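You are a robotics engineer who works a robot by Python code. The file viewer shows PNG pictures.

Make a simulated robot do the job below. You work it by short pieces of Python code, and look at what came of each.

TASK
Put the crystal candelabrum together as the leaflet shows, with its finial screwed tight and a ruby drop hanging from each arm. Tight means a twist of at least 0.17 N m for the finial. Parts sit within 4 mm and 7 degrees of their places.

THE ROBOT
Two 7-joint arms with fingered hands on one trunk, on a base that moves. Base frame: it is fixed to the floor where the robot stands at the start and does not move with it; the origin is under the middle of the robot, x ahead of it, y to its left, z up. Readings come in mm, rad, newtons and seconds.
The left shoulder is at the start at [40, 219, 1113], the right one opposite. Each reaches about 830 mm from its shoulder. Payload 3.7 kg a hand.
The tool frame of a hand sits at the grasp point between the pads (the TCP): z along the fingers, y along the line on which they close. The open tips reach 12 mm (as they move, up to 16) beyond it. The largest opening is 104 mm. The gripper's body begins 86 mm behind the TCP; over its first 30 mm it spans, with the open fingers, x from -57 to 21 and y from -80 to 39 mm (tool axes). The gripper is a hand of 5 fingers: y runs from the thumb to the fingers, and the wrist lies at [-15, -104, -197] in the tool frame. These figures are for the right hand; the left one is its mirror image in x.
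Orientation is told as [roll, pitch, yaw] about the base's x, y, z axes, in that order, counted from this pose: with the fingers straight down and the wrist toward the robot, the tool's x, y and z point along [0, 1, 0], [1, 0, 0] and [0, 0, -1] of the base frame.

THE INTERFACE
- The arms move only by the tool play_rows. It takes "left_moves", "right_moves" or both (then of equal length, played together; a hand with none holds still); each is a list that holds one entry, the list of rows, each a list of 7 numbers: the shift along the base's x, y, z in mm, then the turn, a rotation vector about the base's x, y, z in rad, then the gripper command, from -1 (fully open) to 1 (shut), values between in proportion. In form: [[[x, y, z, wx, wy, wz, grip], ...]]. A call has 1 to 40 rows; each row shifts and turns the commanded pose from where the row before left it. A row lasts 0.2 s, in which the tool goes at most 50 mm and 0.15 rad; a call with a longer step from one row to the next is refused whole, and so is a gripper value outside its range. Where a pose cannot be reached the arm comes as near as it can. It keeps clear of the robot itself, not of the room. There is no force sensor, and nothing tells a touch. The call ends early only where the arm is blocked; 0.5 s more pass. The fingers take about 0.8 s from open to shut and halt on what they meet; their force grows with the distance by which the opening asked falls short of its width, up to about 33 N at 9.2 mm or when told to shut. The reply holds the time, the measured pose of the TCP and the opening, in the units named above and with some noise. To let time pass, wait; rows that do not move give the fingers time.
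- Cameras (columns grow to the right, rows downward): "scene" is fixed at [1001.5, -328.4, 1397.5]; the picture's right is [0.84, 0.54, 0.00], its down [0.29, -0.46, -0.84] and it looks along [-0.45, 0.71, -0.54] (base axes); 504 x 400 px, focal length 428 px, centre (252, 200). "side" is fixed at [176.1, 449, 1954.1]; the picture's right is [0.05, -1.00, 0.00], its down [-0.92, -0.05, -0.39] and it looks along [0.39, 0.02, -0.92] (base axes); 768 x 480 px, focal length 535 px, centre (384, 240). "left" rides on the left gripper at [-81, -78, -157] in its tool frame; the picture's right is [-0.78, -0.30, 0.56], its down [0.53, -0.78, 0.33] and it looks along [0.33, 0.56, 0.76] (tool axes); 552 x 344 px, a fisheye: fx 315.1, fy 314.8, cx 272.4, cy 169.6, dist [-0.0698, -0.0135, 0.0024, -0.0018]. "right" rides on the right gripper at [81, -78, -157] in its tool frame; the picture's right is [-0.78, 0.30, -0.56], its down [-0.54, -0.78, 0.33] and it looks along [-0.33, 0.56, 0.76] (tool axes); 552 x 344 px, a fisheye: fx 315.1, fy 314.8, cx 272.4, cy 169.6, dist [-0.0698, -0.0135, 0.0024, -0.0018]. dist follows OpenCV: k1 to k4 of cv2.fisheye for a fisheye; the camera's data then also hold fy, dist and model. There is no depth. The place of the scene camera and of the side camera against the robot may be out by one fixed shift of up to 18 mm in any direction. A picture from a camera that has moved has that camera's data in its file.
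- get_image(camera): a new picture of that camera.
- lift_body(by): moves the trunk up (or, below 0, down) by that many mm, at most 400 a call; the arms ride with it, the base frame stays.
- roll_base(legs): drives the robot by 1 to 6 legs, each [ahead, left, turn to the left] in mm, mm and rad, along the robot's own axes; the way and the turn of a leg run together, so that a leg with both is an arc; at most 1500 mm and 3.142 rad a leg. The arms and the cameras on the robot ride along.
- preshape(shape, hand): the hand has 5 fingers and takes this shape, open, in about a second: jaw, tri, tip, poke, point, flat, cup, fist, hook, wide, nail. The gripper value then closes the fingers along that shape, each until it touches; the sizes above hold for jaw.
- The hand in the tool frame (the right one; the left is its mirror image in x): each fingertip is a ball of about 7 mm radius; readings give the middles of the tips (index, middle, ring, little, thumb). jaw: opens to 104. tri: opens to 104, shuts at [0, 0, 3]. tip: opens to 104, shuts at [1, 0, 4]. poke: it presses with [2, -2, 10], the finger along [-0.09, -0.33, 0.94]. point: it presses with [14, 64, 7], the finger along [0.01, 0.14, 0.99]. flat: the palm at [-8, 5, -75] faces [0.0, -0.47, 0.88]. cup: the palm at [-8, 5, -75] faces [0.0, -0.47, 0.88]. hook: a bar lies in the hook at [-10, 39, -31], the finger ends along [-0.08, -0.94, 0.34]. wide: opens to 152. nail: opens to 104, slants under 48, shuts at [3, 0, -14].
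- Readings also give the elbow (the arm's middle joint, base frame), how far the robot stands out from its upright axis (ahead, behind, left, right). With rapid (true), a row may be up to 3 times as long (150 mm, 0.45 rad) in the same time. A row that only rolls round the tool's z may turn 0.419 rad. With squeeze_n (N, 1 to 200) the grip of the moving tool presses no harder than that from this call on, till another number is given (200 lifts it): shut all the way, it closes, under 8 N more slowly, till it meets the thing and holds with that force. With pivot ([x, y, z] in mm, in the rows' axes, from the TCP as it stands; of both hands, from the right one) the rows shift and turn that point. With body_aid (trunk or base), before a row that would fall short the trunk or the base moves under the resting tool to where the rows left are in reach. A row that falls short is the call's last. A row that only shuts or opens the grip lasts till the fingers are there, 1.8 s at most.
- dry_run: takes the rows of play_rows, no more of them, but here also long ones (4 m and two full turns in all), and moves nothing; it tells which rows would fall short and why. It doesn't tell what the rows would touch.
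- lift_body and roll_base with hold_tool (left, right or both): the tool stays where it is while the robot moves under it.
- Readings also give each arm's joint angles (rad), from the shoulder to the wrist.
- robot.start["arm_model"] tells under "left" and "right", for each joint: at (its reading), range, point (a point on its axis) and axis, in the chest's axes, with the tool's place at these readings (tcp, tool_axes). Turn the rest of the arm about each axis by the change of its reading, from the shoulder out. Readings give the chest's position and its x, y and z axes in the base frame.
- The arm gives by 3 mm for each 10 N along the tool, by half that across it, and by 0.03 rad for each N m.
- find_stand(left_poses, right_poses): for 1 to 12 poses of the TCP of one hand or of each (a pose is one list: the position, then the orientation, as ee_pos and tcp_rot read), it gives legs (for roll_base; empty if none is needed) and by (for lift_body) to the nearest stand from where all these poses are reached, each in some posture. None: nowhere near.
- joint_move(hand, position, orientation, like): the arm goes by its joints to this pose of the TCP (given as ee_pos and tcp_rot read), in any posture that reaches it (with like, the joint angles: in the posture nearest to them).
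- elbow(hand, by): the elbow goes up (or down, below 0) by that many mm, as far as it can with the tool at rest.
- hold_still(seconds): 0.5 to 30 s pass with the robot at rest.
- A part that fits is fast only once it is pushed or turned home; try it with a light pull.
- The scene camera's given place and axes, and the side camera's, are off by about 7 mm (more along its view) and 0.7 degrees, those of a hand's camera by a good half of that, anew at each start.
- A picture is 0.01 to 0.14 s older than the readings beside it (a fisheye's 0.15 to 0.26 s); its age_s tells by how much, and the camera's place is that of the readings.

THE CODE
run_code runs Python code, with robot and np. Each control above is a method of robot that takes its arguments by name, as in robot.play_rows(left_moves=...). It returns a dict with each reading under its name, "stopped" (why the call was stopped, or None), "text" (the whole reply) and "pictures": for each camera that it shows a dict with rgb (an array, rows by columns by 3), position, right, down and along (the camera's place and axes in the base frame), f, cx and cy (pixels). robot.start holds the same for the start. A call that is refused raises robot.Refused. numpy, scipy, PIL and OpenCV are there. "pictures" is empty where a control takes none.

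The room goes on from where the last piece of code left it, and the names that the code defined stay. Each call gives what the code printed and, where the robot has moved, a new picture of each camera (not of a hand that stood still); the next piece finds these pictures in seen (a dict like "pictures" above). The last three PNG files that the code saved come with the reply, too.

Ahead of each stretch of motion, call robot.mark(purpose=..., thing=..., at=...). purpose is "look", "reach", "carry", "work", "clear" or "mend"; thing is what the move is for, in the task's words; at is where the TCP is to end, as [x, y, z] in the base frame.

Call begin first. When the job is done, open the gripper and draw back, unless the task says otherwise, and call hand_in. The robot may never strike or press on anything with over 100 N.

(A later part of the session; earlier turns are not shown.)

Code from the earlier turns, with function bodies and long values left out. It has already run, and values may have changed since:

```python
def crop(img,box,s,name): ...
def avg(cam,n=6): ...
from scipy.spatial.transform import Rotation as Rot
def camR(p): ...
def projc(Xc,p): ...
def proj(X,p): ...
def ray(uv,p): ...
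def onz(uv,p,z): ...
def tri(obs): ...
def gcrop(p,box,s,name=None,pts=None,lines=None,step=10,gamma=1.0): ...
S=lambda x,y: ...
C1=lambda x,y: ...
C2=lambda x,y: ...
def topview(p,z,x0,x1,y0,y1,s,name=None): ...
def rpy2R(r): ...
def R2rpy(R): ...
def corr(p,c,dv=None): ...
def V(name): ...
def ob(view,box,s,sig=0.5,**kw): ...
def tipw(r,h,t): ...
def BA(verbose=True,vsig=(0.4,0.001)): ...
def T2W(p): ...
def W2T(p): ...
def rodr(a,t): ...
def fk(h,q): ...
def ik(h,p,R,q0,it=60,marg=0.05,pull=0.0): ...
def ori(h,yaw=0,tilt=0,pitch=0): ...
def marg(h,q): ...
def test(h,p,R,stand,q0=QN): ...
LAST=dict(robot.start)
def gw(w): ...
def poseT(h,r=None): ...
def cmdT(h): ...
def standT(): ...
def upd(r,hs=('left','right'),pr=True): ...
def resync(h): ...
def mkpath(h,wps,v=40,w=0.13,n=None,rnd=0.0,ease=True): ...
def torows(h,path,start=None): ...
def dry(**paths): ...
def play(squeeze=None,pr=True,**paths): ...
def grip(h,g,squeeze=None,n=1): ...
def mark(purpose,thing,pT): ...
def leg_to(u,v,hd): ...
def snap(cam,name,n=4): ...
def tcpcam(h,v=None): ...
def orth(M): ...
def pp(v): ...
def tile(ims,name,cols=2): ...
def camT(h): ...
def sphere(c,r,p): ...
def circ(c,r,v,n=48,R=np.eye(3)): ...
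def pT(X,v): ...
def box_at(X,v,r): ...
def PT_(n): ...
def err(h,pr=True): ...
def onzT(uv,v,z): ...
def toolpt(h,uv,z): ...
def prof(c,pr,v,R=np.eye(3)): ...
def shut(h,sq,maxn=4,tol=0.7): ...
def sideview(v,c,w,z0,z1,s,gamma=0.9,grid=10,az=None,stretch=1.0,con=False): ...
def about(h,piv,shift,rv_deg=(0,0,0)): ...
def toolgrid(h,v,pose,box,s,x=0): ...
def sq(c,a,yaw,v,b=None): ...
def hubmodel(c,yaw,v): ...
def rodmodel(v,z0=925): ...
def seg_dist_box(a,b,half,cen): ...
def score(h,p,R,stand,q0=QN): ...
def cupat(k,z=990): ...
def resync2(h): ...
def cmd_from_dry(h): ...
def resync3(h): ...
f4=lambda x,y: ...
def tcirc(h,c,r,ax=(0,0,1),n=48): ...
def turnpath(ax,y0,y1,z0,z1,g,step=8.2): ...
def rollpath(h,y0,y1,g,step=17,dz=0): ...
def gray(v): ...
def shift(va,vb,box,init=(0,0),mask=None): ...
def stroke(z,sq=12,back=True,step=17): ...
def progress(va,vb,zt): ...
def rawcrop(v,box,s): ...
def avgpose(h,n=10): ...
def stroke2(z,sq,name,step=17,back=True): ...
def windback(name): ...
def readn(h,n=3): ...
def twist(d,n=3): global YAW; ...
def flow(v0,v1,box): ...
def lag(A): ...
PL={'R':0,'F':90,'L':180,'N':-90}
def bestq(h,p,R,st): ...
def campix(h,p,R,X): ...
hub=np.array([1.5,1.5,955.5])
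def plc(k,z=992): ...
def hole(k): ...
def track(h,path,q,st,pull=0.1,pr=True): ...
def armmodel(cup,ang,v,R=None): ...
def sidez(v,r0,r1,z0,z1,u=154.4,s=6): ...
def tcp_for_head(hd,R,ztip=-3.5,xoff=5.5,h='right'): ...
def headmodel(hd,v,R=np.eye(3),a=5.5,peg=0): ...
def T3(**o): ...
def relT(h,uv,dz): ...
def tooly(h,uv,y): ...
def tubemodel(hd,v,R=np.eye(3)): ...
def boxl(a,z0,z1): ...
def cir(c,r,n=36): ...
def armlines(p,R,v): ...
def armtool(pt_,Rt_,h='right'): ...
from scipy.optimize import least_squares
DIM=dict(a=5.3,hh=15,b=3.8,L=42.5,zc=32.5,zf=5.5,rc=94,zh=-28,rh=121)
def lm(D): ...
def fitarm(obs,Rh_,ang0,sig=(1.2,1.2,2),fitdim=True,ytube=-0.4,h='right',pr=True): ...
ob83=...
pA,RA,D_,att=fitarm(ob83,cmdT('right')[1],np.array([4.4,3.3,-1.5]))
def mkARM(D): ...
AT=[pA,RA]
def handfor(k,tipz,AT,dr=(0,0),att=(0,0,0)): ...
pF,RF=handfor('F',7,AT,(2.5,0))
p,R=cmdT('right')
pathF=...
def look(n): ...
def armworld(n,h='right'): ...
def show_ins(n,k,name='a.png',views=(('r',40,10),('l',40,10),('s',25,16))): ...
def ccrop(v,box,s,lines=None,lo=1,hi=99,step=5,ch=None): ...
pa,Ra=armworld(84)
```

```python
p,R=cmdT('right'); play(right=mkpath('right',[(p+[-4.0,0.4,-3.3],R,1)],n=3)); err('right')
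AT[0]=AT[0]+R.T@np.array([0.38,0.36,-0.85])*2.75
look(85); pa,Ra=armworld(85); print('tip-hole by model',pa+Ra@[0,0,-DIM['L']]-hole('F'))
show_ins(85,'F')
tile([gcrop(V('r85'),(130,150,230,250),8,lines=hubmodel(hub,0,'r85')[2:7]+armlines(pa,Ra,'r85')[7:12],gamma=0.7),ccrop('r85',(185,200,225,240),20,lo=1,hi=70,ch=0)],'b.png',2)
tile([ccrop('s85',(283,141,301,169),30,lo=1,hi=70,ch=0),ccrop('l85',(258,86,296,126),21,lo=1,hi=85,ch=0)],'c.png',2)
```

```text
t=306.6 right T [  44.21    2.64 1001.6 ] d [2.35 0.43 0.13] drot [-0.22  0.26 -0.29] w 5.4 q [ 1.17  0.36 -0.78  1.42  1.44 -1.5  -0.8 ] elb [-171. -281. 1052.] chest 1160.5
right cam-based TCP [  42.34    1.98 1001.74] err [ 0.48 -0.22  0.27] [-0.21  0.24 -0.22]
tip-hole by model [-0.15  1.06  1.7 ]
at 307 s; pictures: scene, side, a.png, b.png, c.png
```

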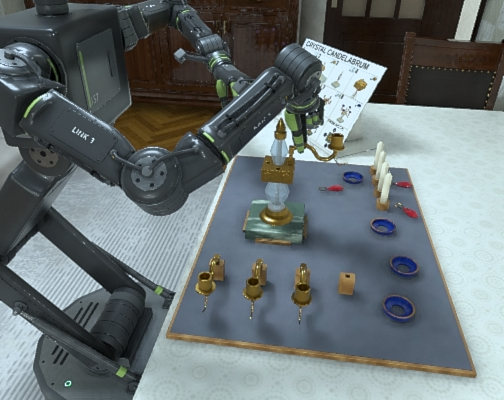

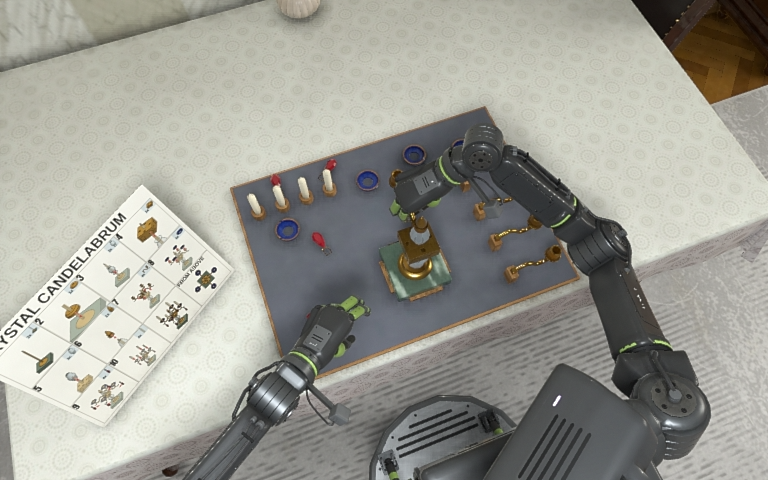

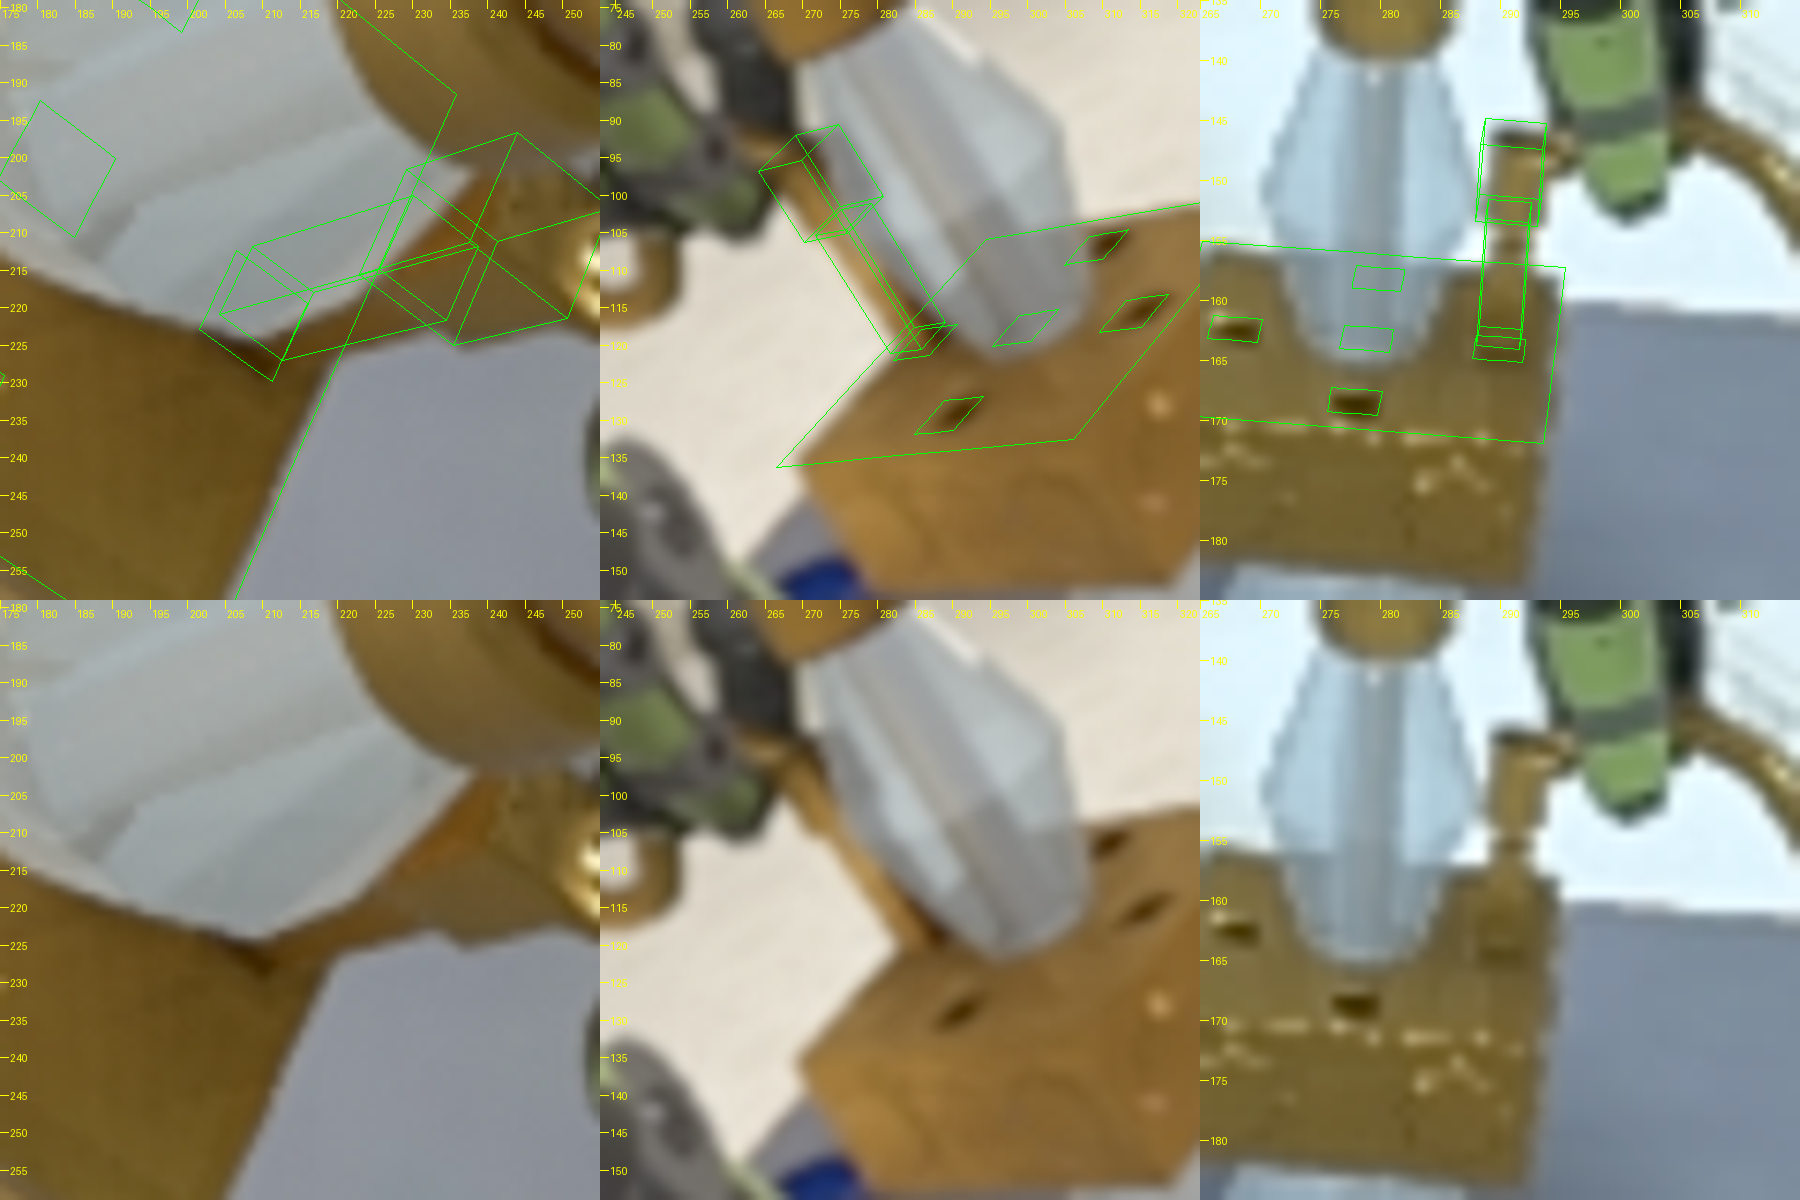

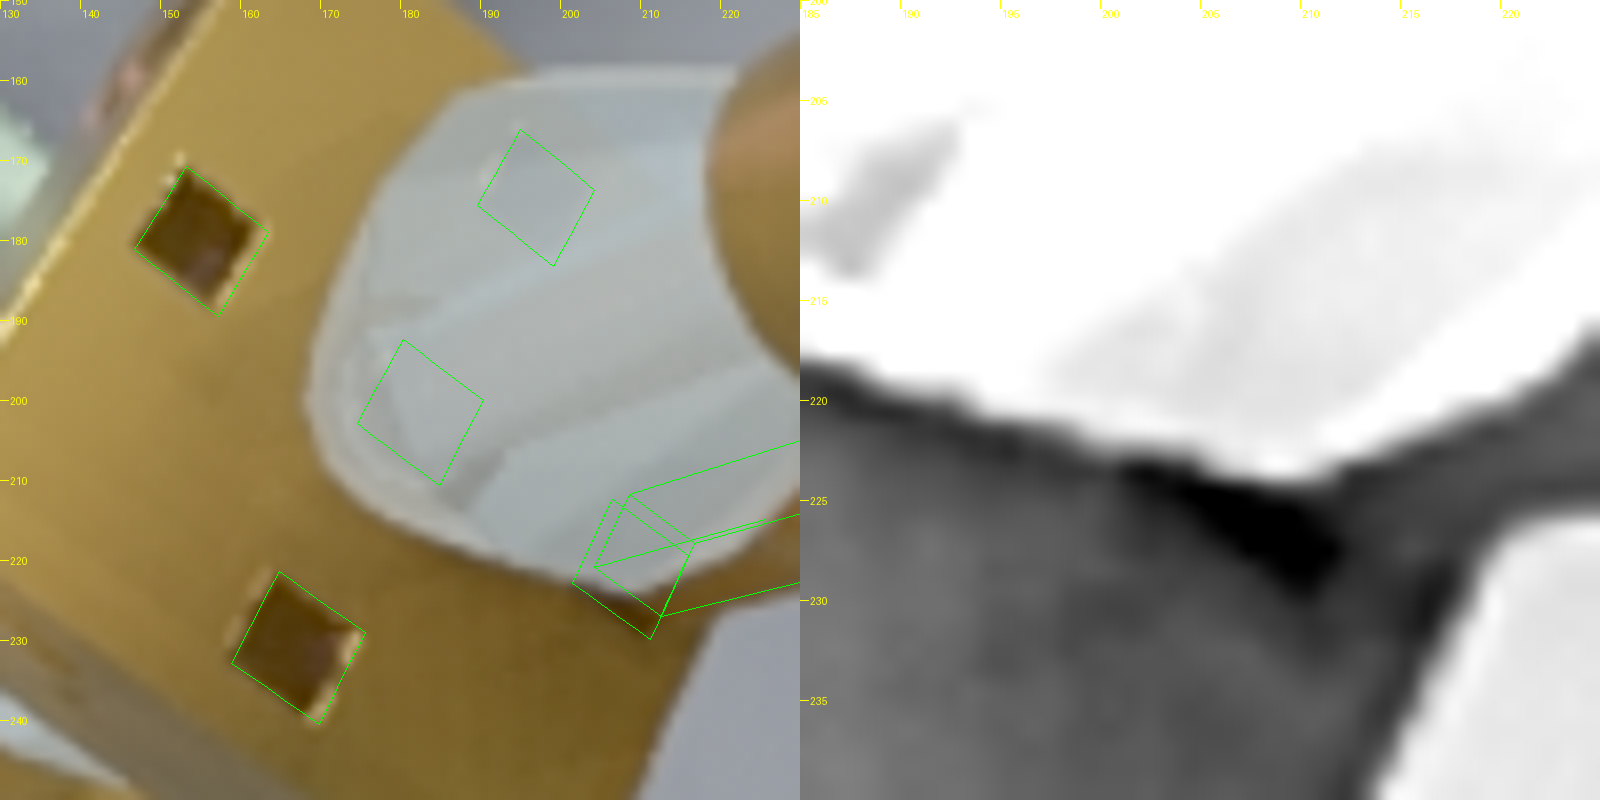

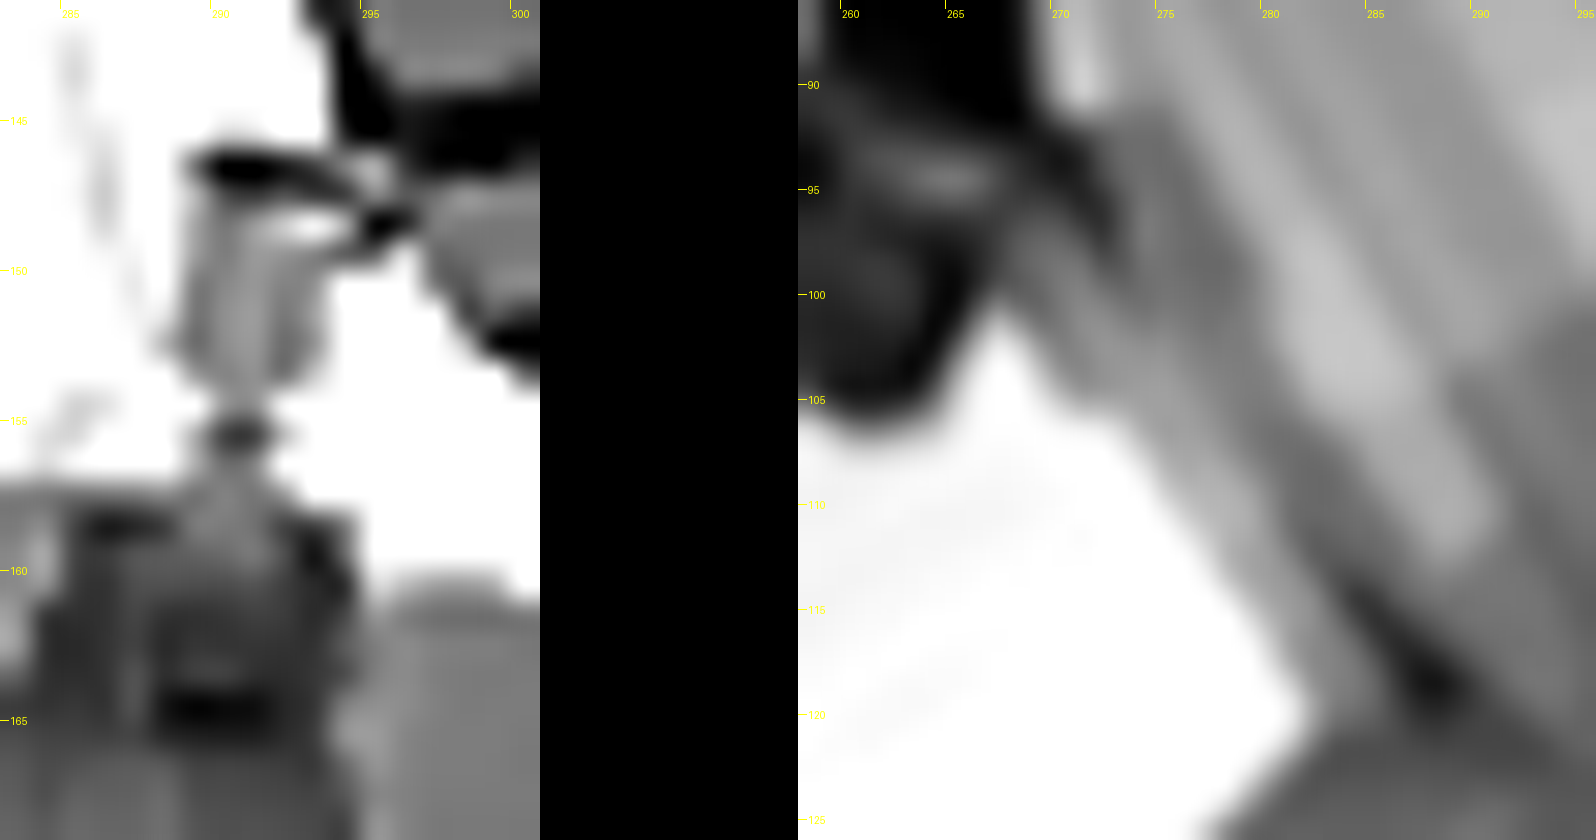

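```python
p,R=cmdT('right')
play(right=[(p+[-0.5,-0.6,-0.5],R,1),(p+[-0.5,-0.6,-2.5],R,1),(p+[-0.5,-0.6,-5],R,1),(p+[-0.5,-0.6,-8],R,1)]); err('right'); print(LAST['right_fingertips'][0],LAST['right_fingertips'][1],LAST['right_fingertips'][4])
look(86); print(flow('r85','r86',(330,278,380,297)))
pa,Ra=armworld(86); print('tip-hole by model',pa+Ra@[0,0,-DIM['L']]-hole('F'))
show_ins(86,'F')
tile([sideview(v,hub,70,940,1100,5) for v in ('l86','s86')],'b.png',2)
```

```text
t=307.8 right T [ 43.8    2.71 993.9 ] d [2.45 1.11 0.43] drot [-0.22  0.2  -0.3 ] w 5.1 q [ 1.16  0.36 -0.78  1.43  1.43 -1.49 -0.81] elb [-174. -279. 1044.] chest 1159.7
right cam-based TCP [ 43.03   1.46 995.78] err [ 1.67 -0.14  2.31] [-0.09  0.15 -0.25]
[9.5, 7.7, 2.6] [-11.3, 8.6, 3.5] [-0.1, -8.6, 2.0]
(array([-1.04,  5.11], dtype=float32), 0.97)
tip-hole by model [ 0.6   0.65 -4.28]
at 308 s; pictures: scene, right, side, a.png, b.png
```

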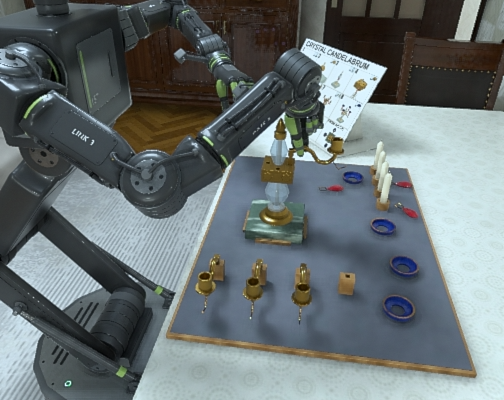

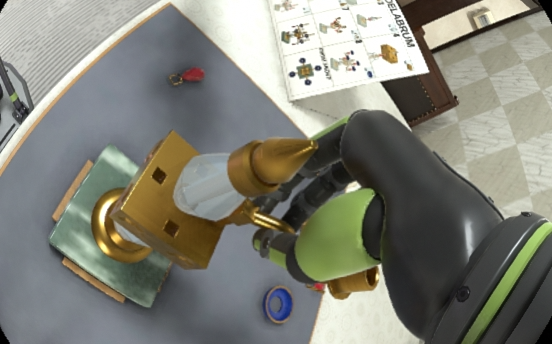

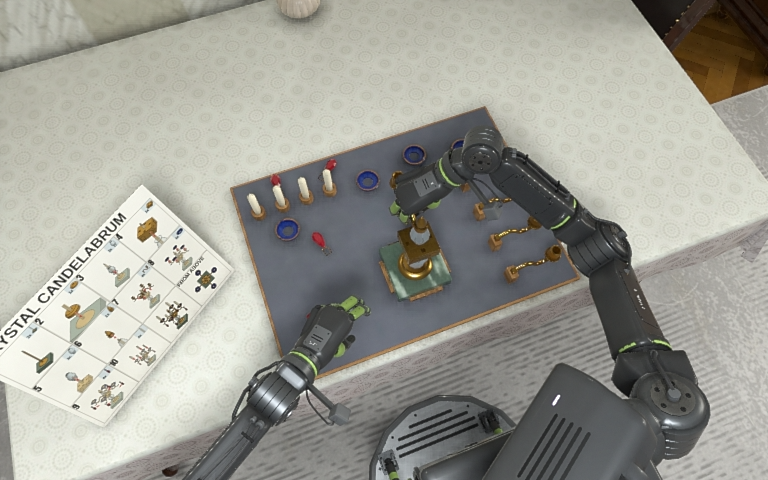

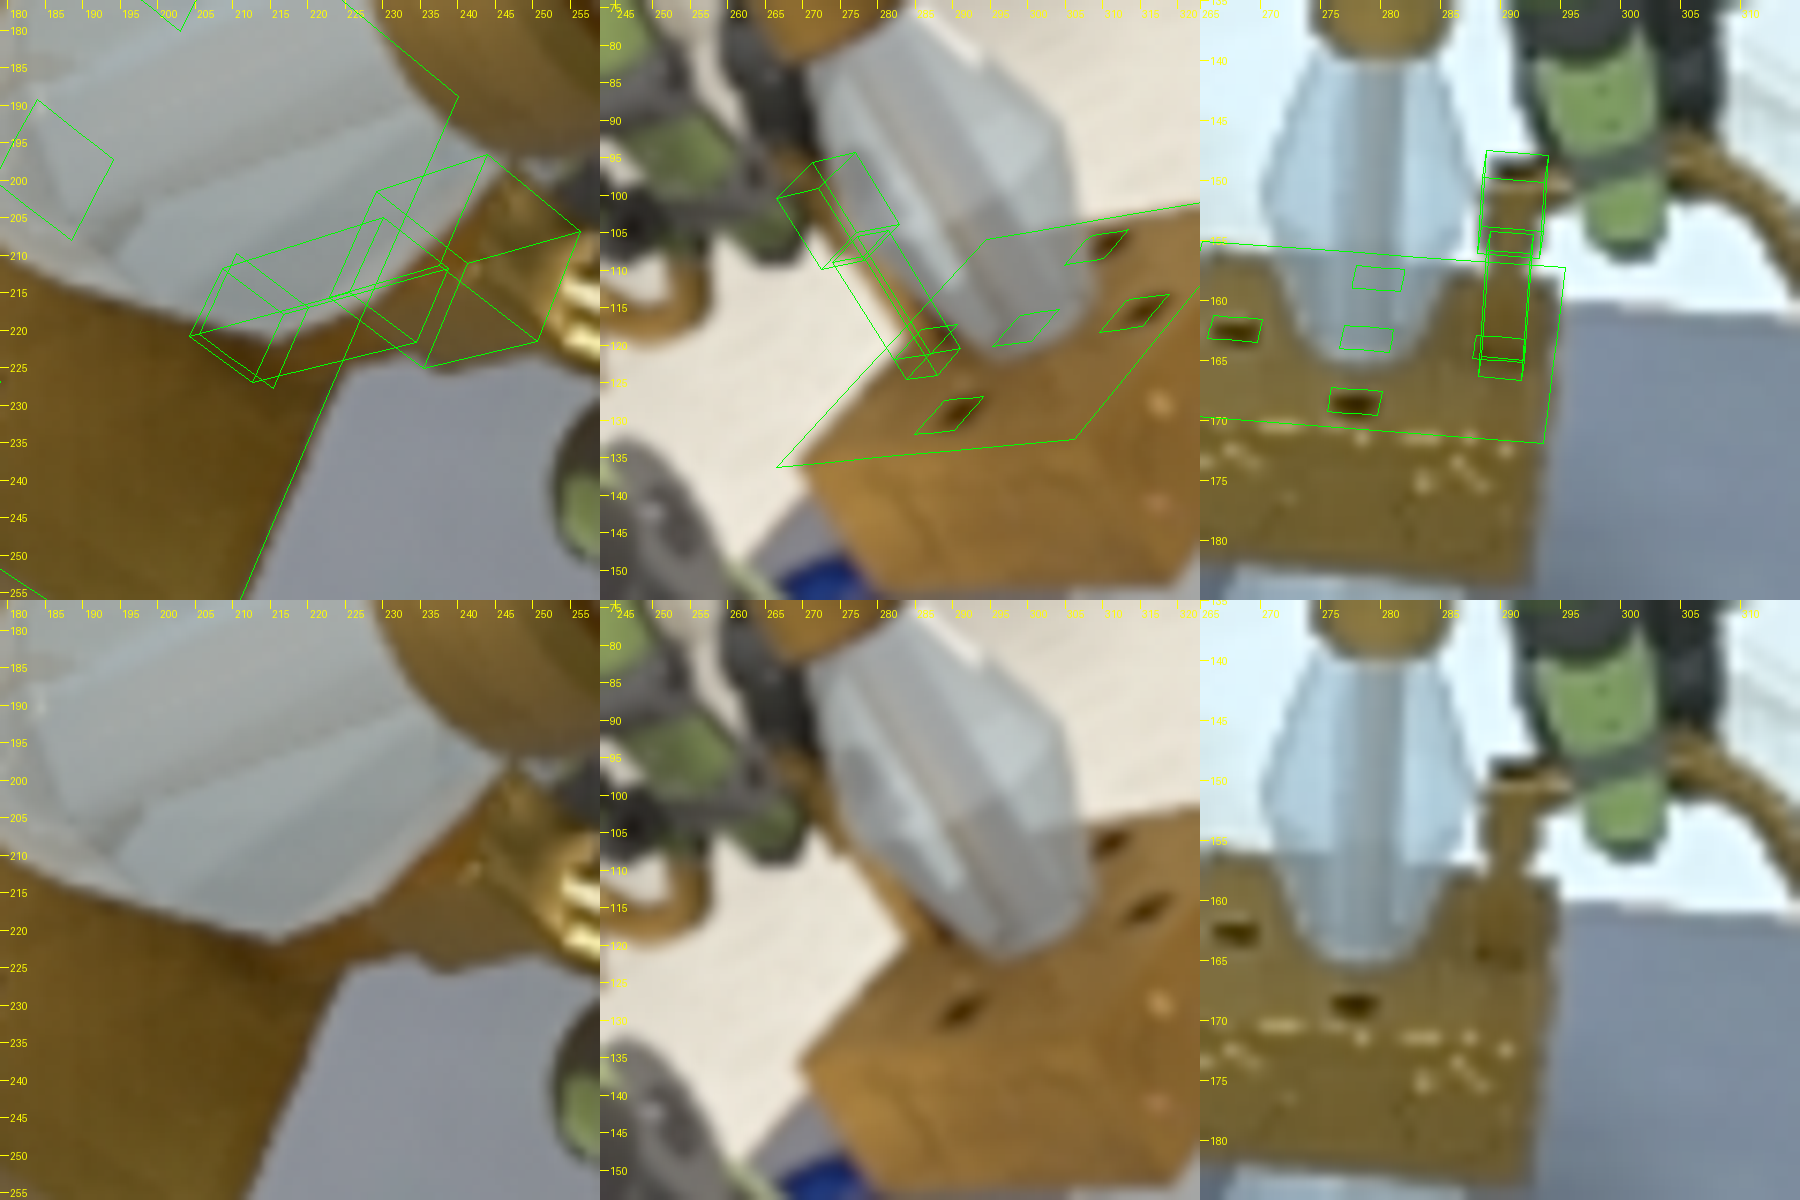

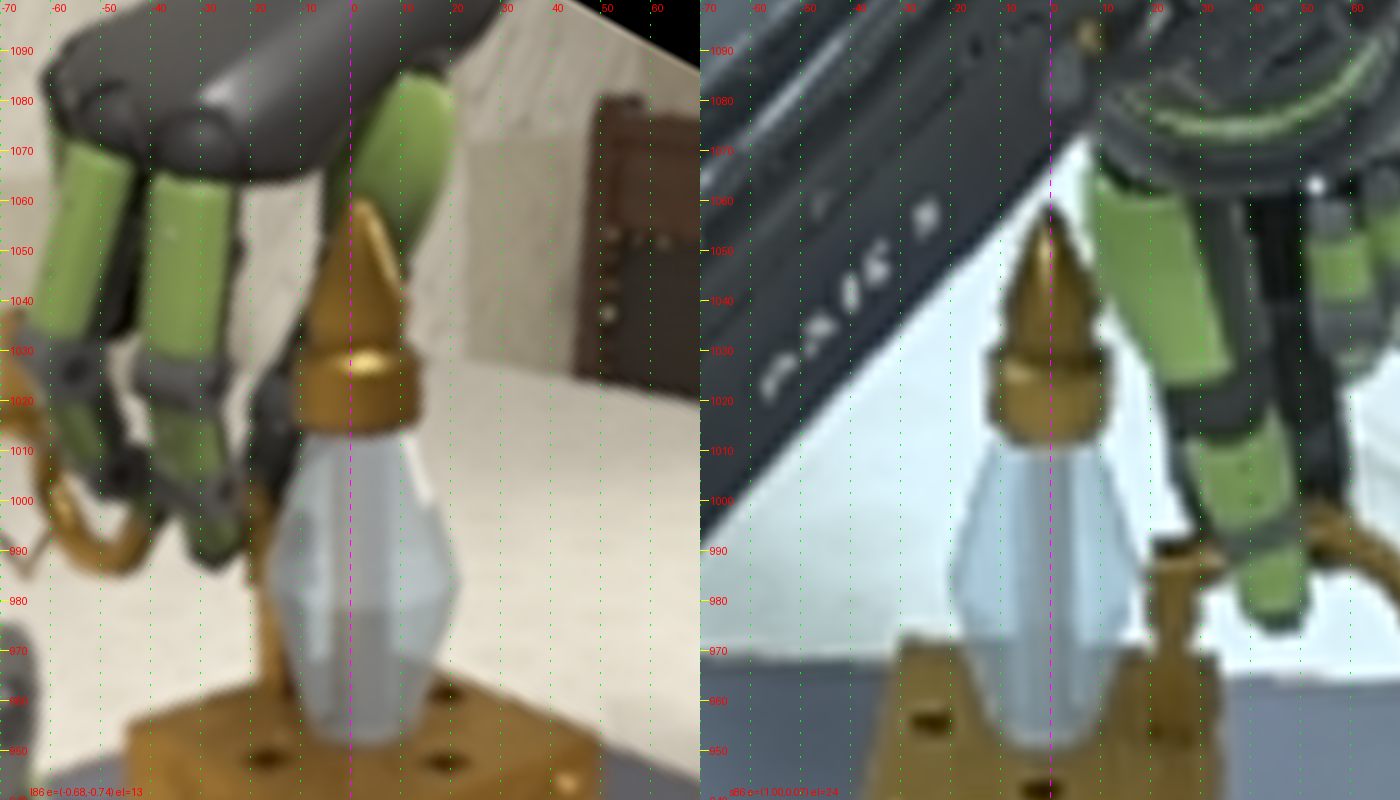

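```python
def levelarm(k,depth): 
    return hole(k)+[0,0,DIM['L']-depth],Rot.from_euler('z',PL[k],degrees=True).as_matrix()
ims=[]
for n,d in ((85,-1.7),(86,3.5)):
    pa,Ra=levelarm('F',d)
    ims+=[gcrop(V('s%d'%n),(280,122,360,175),8,lines=armlines(pa,Ra,'s%d'%n)),gcrop(V('l%d'%n),(205,70,295,130),7,lines=armlines(pa,Ra,'l%d'%n)),gcrop(V('d%d'%n),(385,165,440,240),5.6,lines=armlines(pa,Ra,'d%d'%n))]
tile(ims,'a.png',3)
tile([gcrop(V('r%d'%n),(195,175,395,320),4.4,lines=armlines(*levelarm('F',d),'r%d'%n)) for n,d in ((85,-1.7),(86,3.5))],'b.png',2)
```

```text
at 308 s; pictures: a.png, b.png
```

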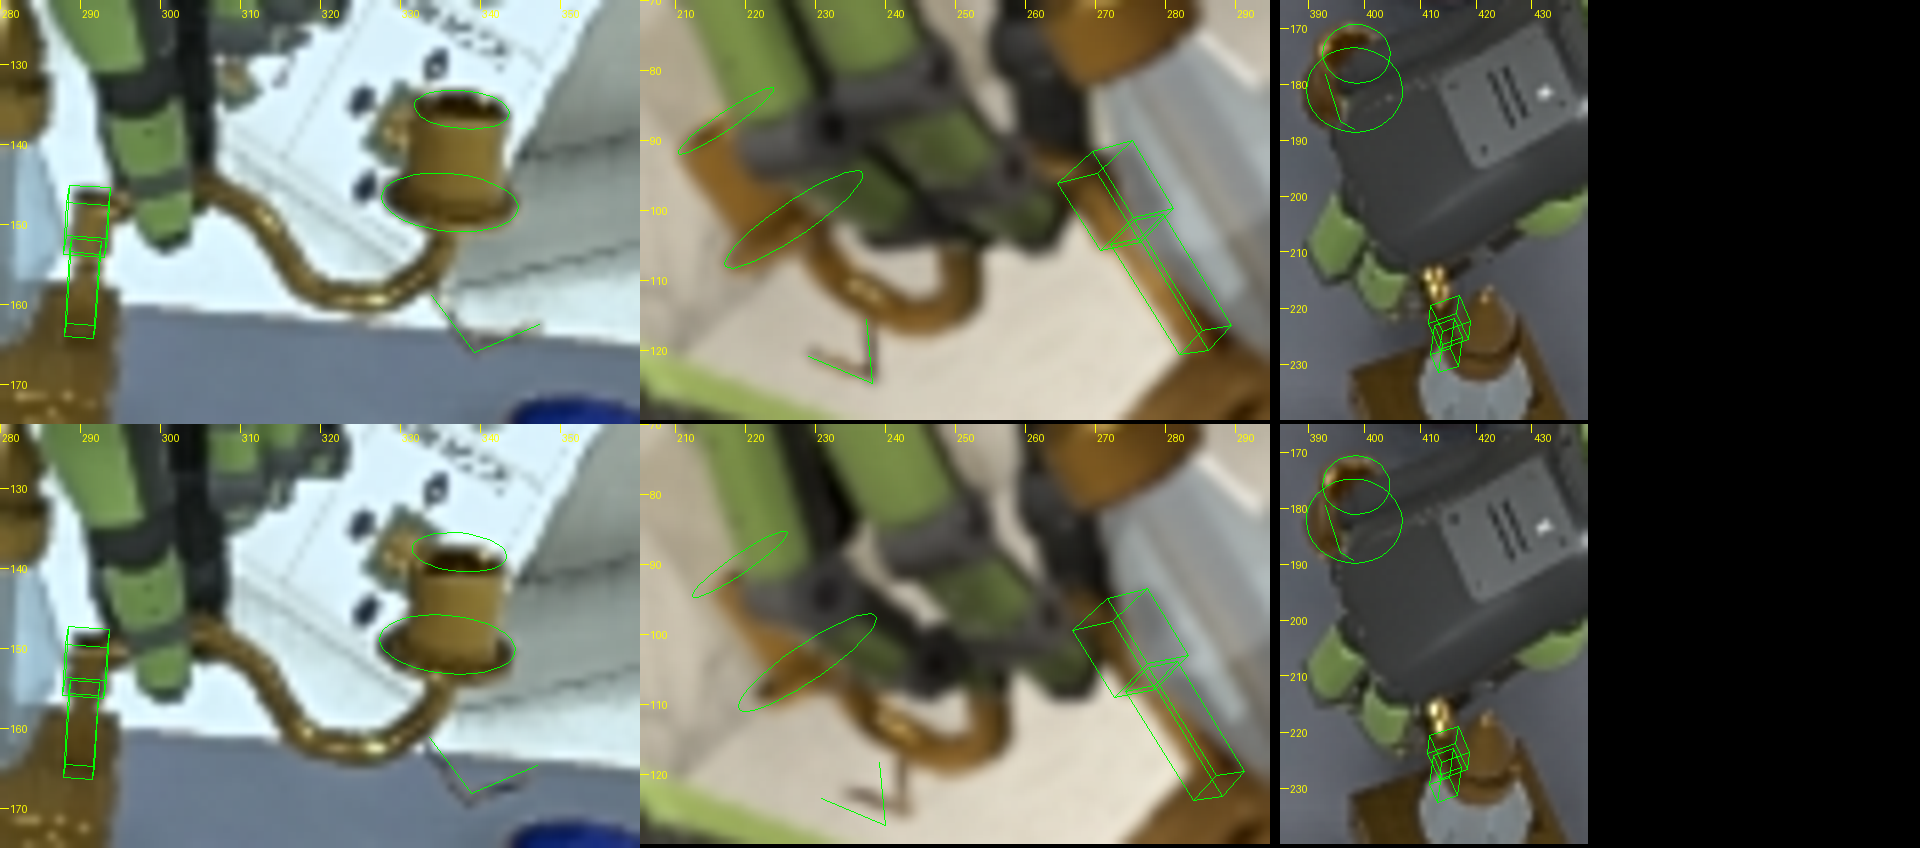

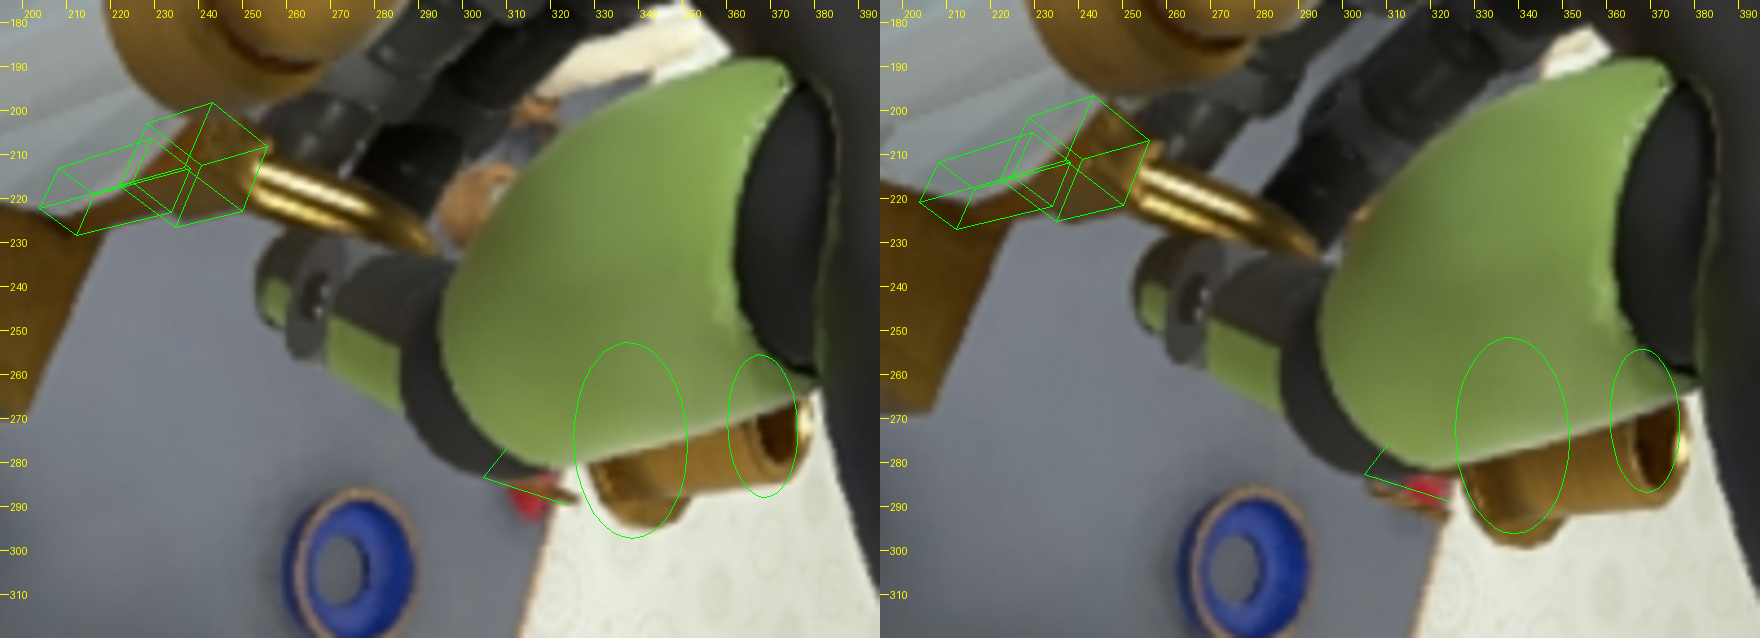

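```python
p,R=cmdT('right')
play(right=[(p+[0,0,-d],R,1) for d in (2,4.5,7,9)]); err('right'); print(LAST['right_fingertips'][0],LAST['right_fingertips'][1],LAST['right_fingertips'][4])
look(87)
def showlev(n,k,d,name='a.png'):
    pa,Ra=levelarm(k,d); c=pa+Ra@[0,-45,-10]; ims=[]
    for cc,r,s in (('s',42,8),('l',56,6),('r',96,3.5)):
        v=cc+str(n); ims.append(gcrop(V(v),box_at(c,v,r),s,lines=armlines(pa,Ra,v)))
    tile(ims,name,3)
showlev(87,'F',12.5)
tile([sideview(v,hub,70,940,1100,5) for v in ('l87','s87')],'b.png',2)
```

```text
t=309.0 right T [ 44.74   1.4  985.9 ] d [ 3.39 -0.2   1.43] drot [-0.21  0.2  -0.35] w 1.4 q [ 1.14  0.37 -0.78  1.43  1.43 -1.47 -0.82] elb [-178. -280. 1042.] chest 1159.7
right cam-based TCP [ 45.77   1.7  985.39] err [4.41 0.1  0.92] [-0.03  0.2  -0.37]
[7.9, 4.8, 3.5] [-12.1, 1.8, 1.2] [0.5, -3.2, 1.4]
at 309 s; pictures: scene, right, side, b.png
```

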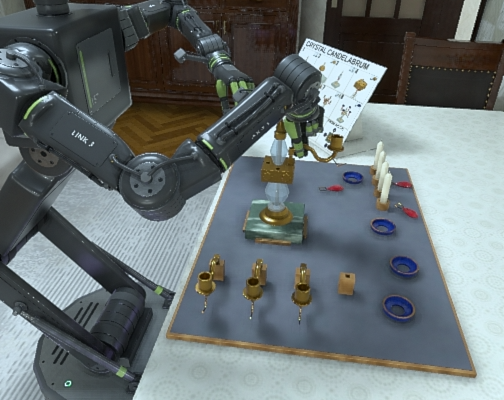

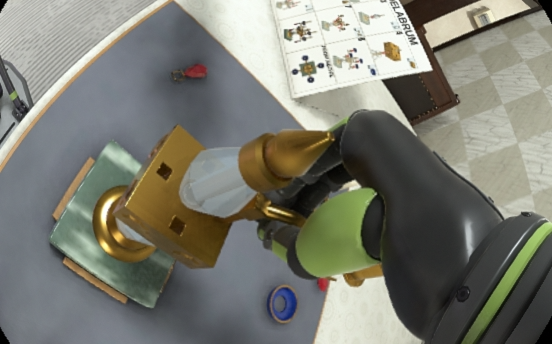

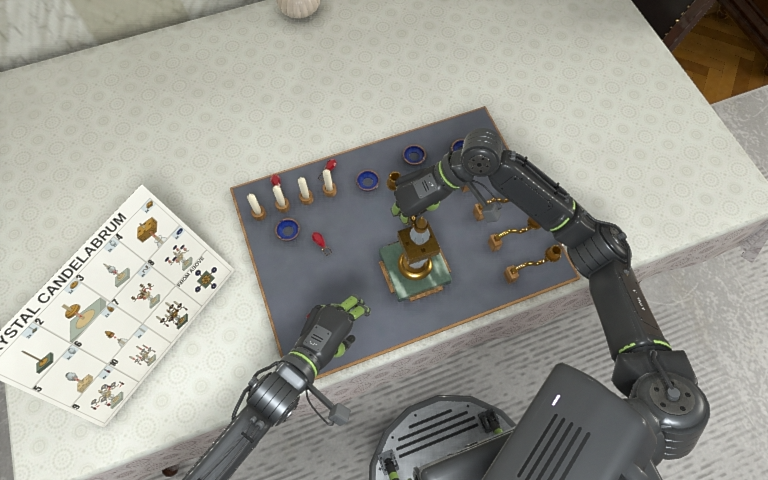

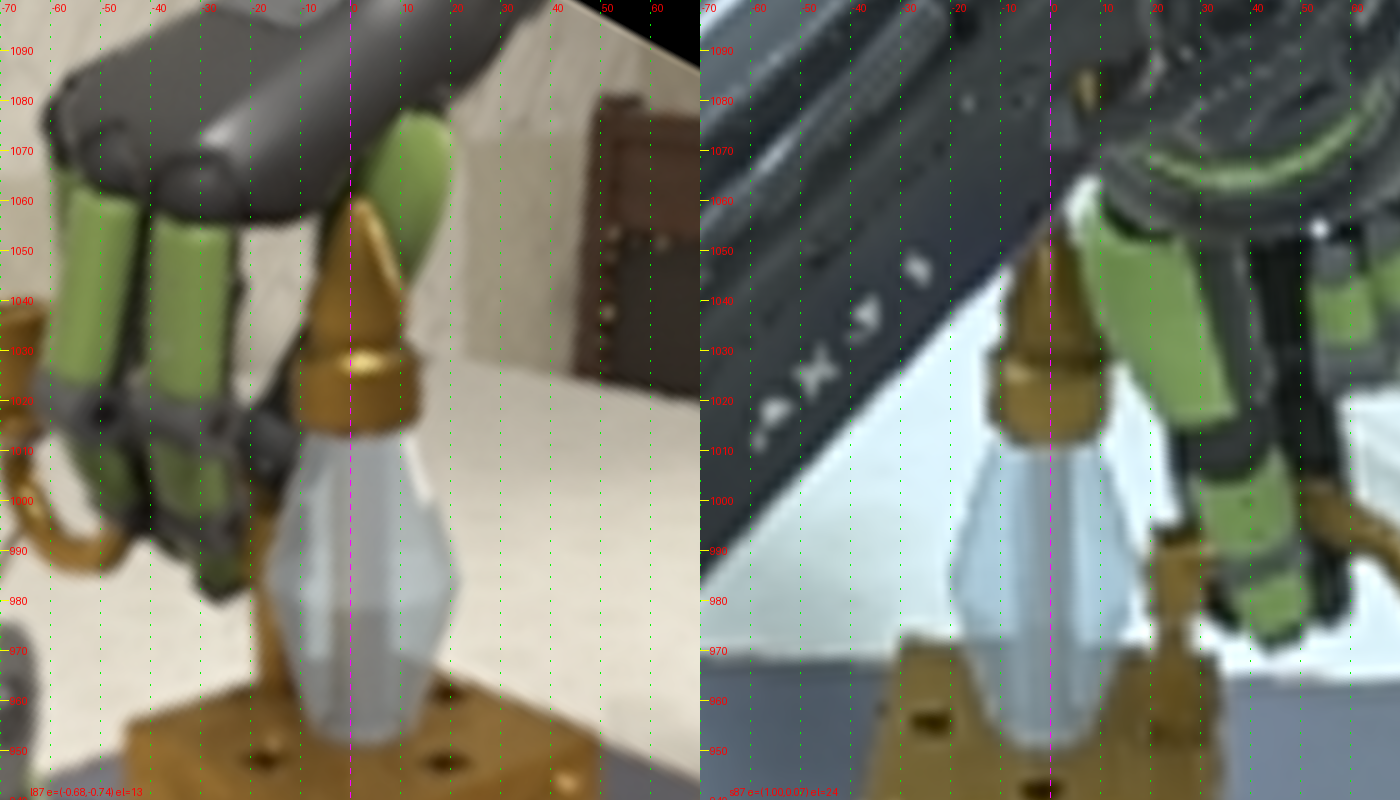

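```python
pa,Ra=levelarm('F',1.5); n=87
tile([gcrop(V('s%d'%n),(280,122,360,175),11,lines=armlines(pa,Ra,'s%d'%n)),gcrop(V('l%d'%n),(195,70,300,135),8.4,lines=armlines(pa,Ra,'l%d'%n)),gcrop(V('s%d'%n),(280,122,360,175),11),gcrop(V('l%d'%n),(195,70,300,135),8.4)],'d.png',2)
tile([gcrop(V('r87'),(195,175,395,320),4.4,lines=armlines(pa,Ra,'r87'),gamma=0.8),gcrop(V('r87'),(205,180,315,260),8,gamma=0.6)],'e.png',2)
tile([gcrop(V('d%d'%n),(380,160,440,240),9,lines=armlines(pa,Ra,'d%d'%n))]+[ccrop(v,(283,141,301,169),25,lo=1,hi=70,ch=0) for v in ('s86','s87')],'f.png',3)
```

```text
at 309 s; pictures: d.png, e.png, f.png
```

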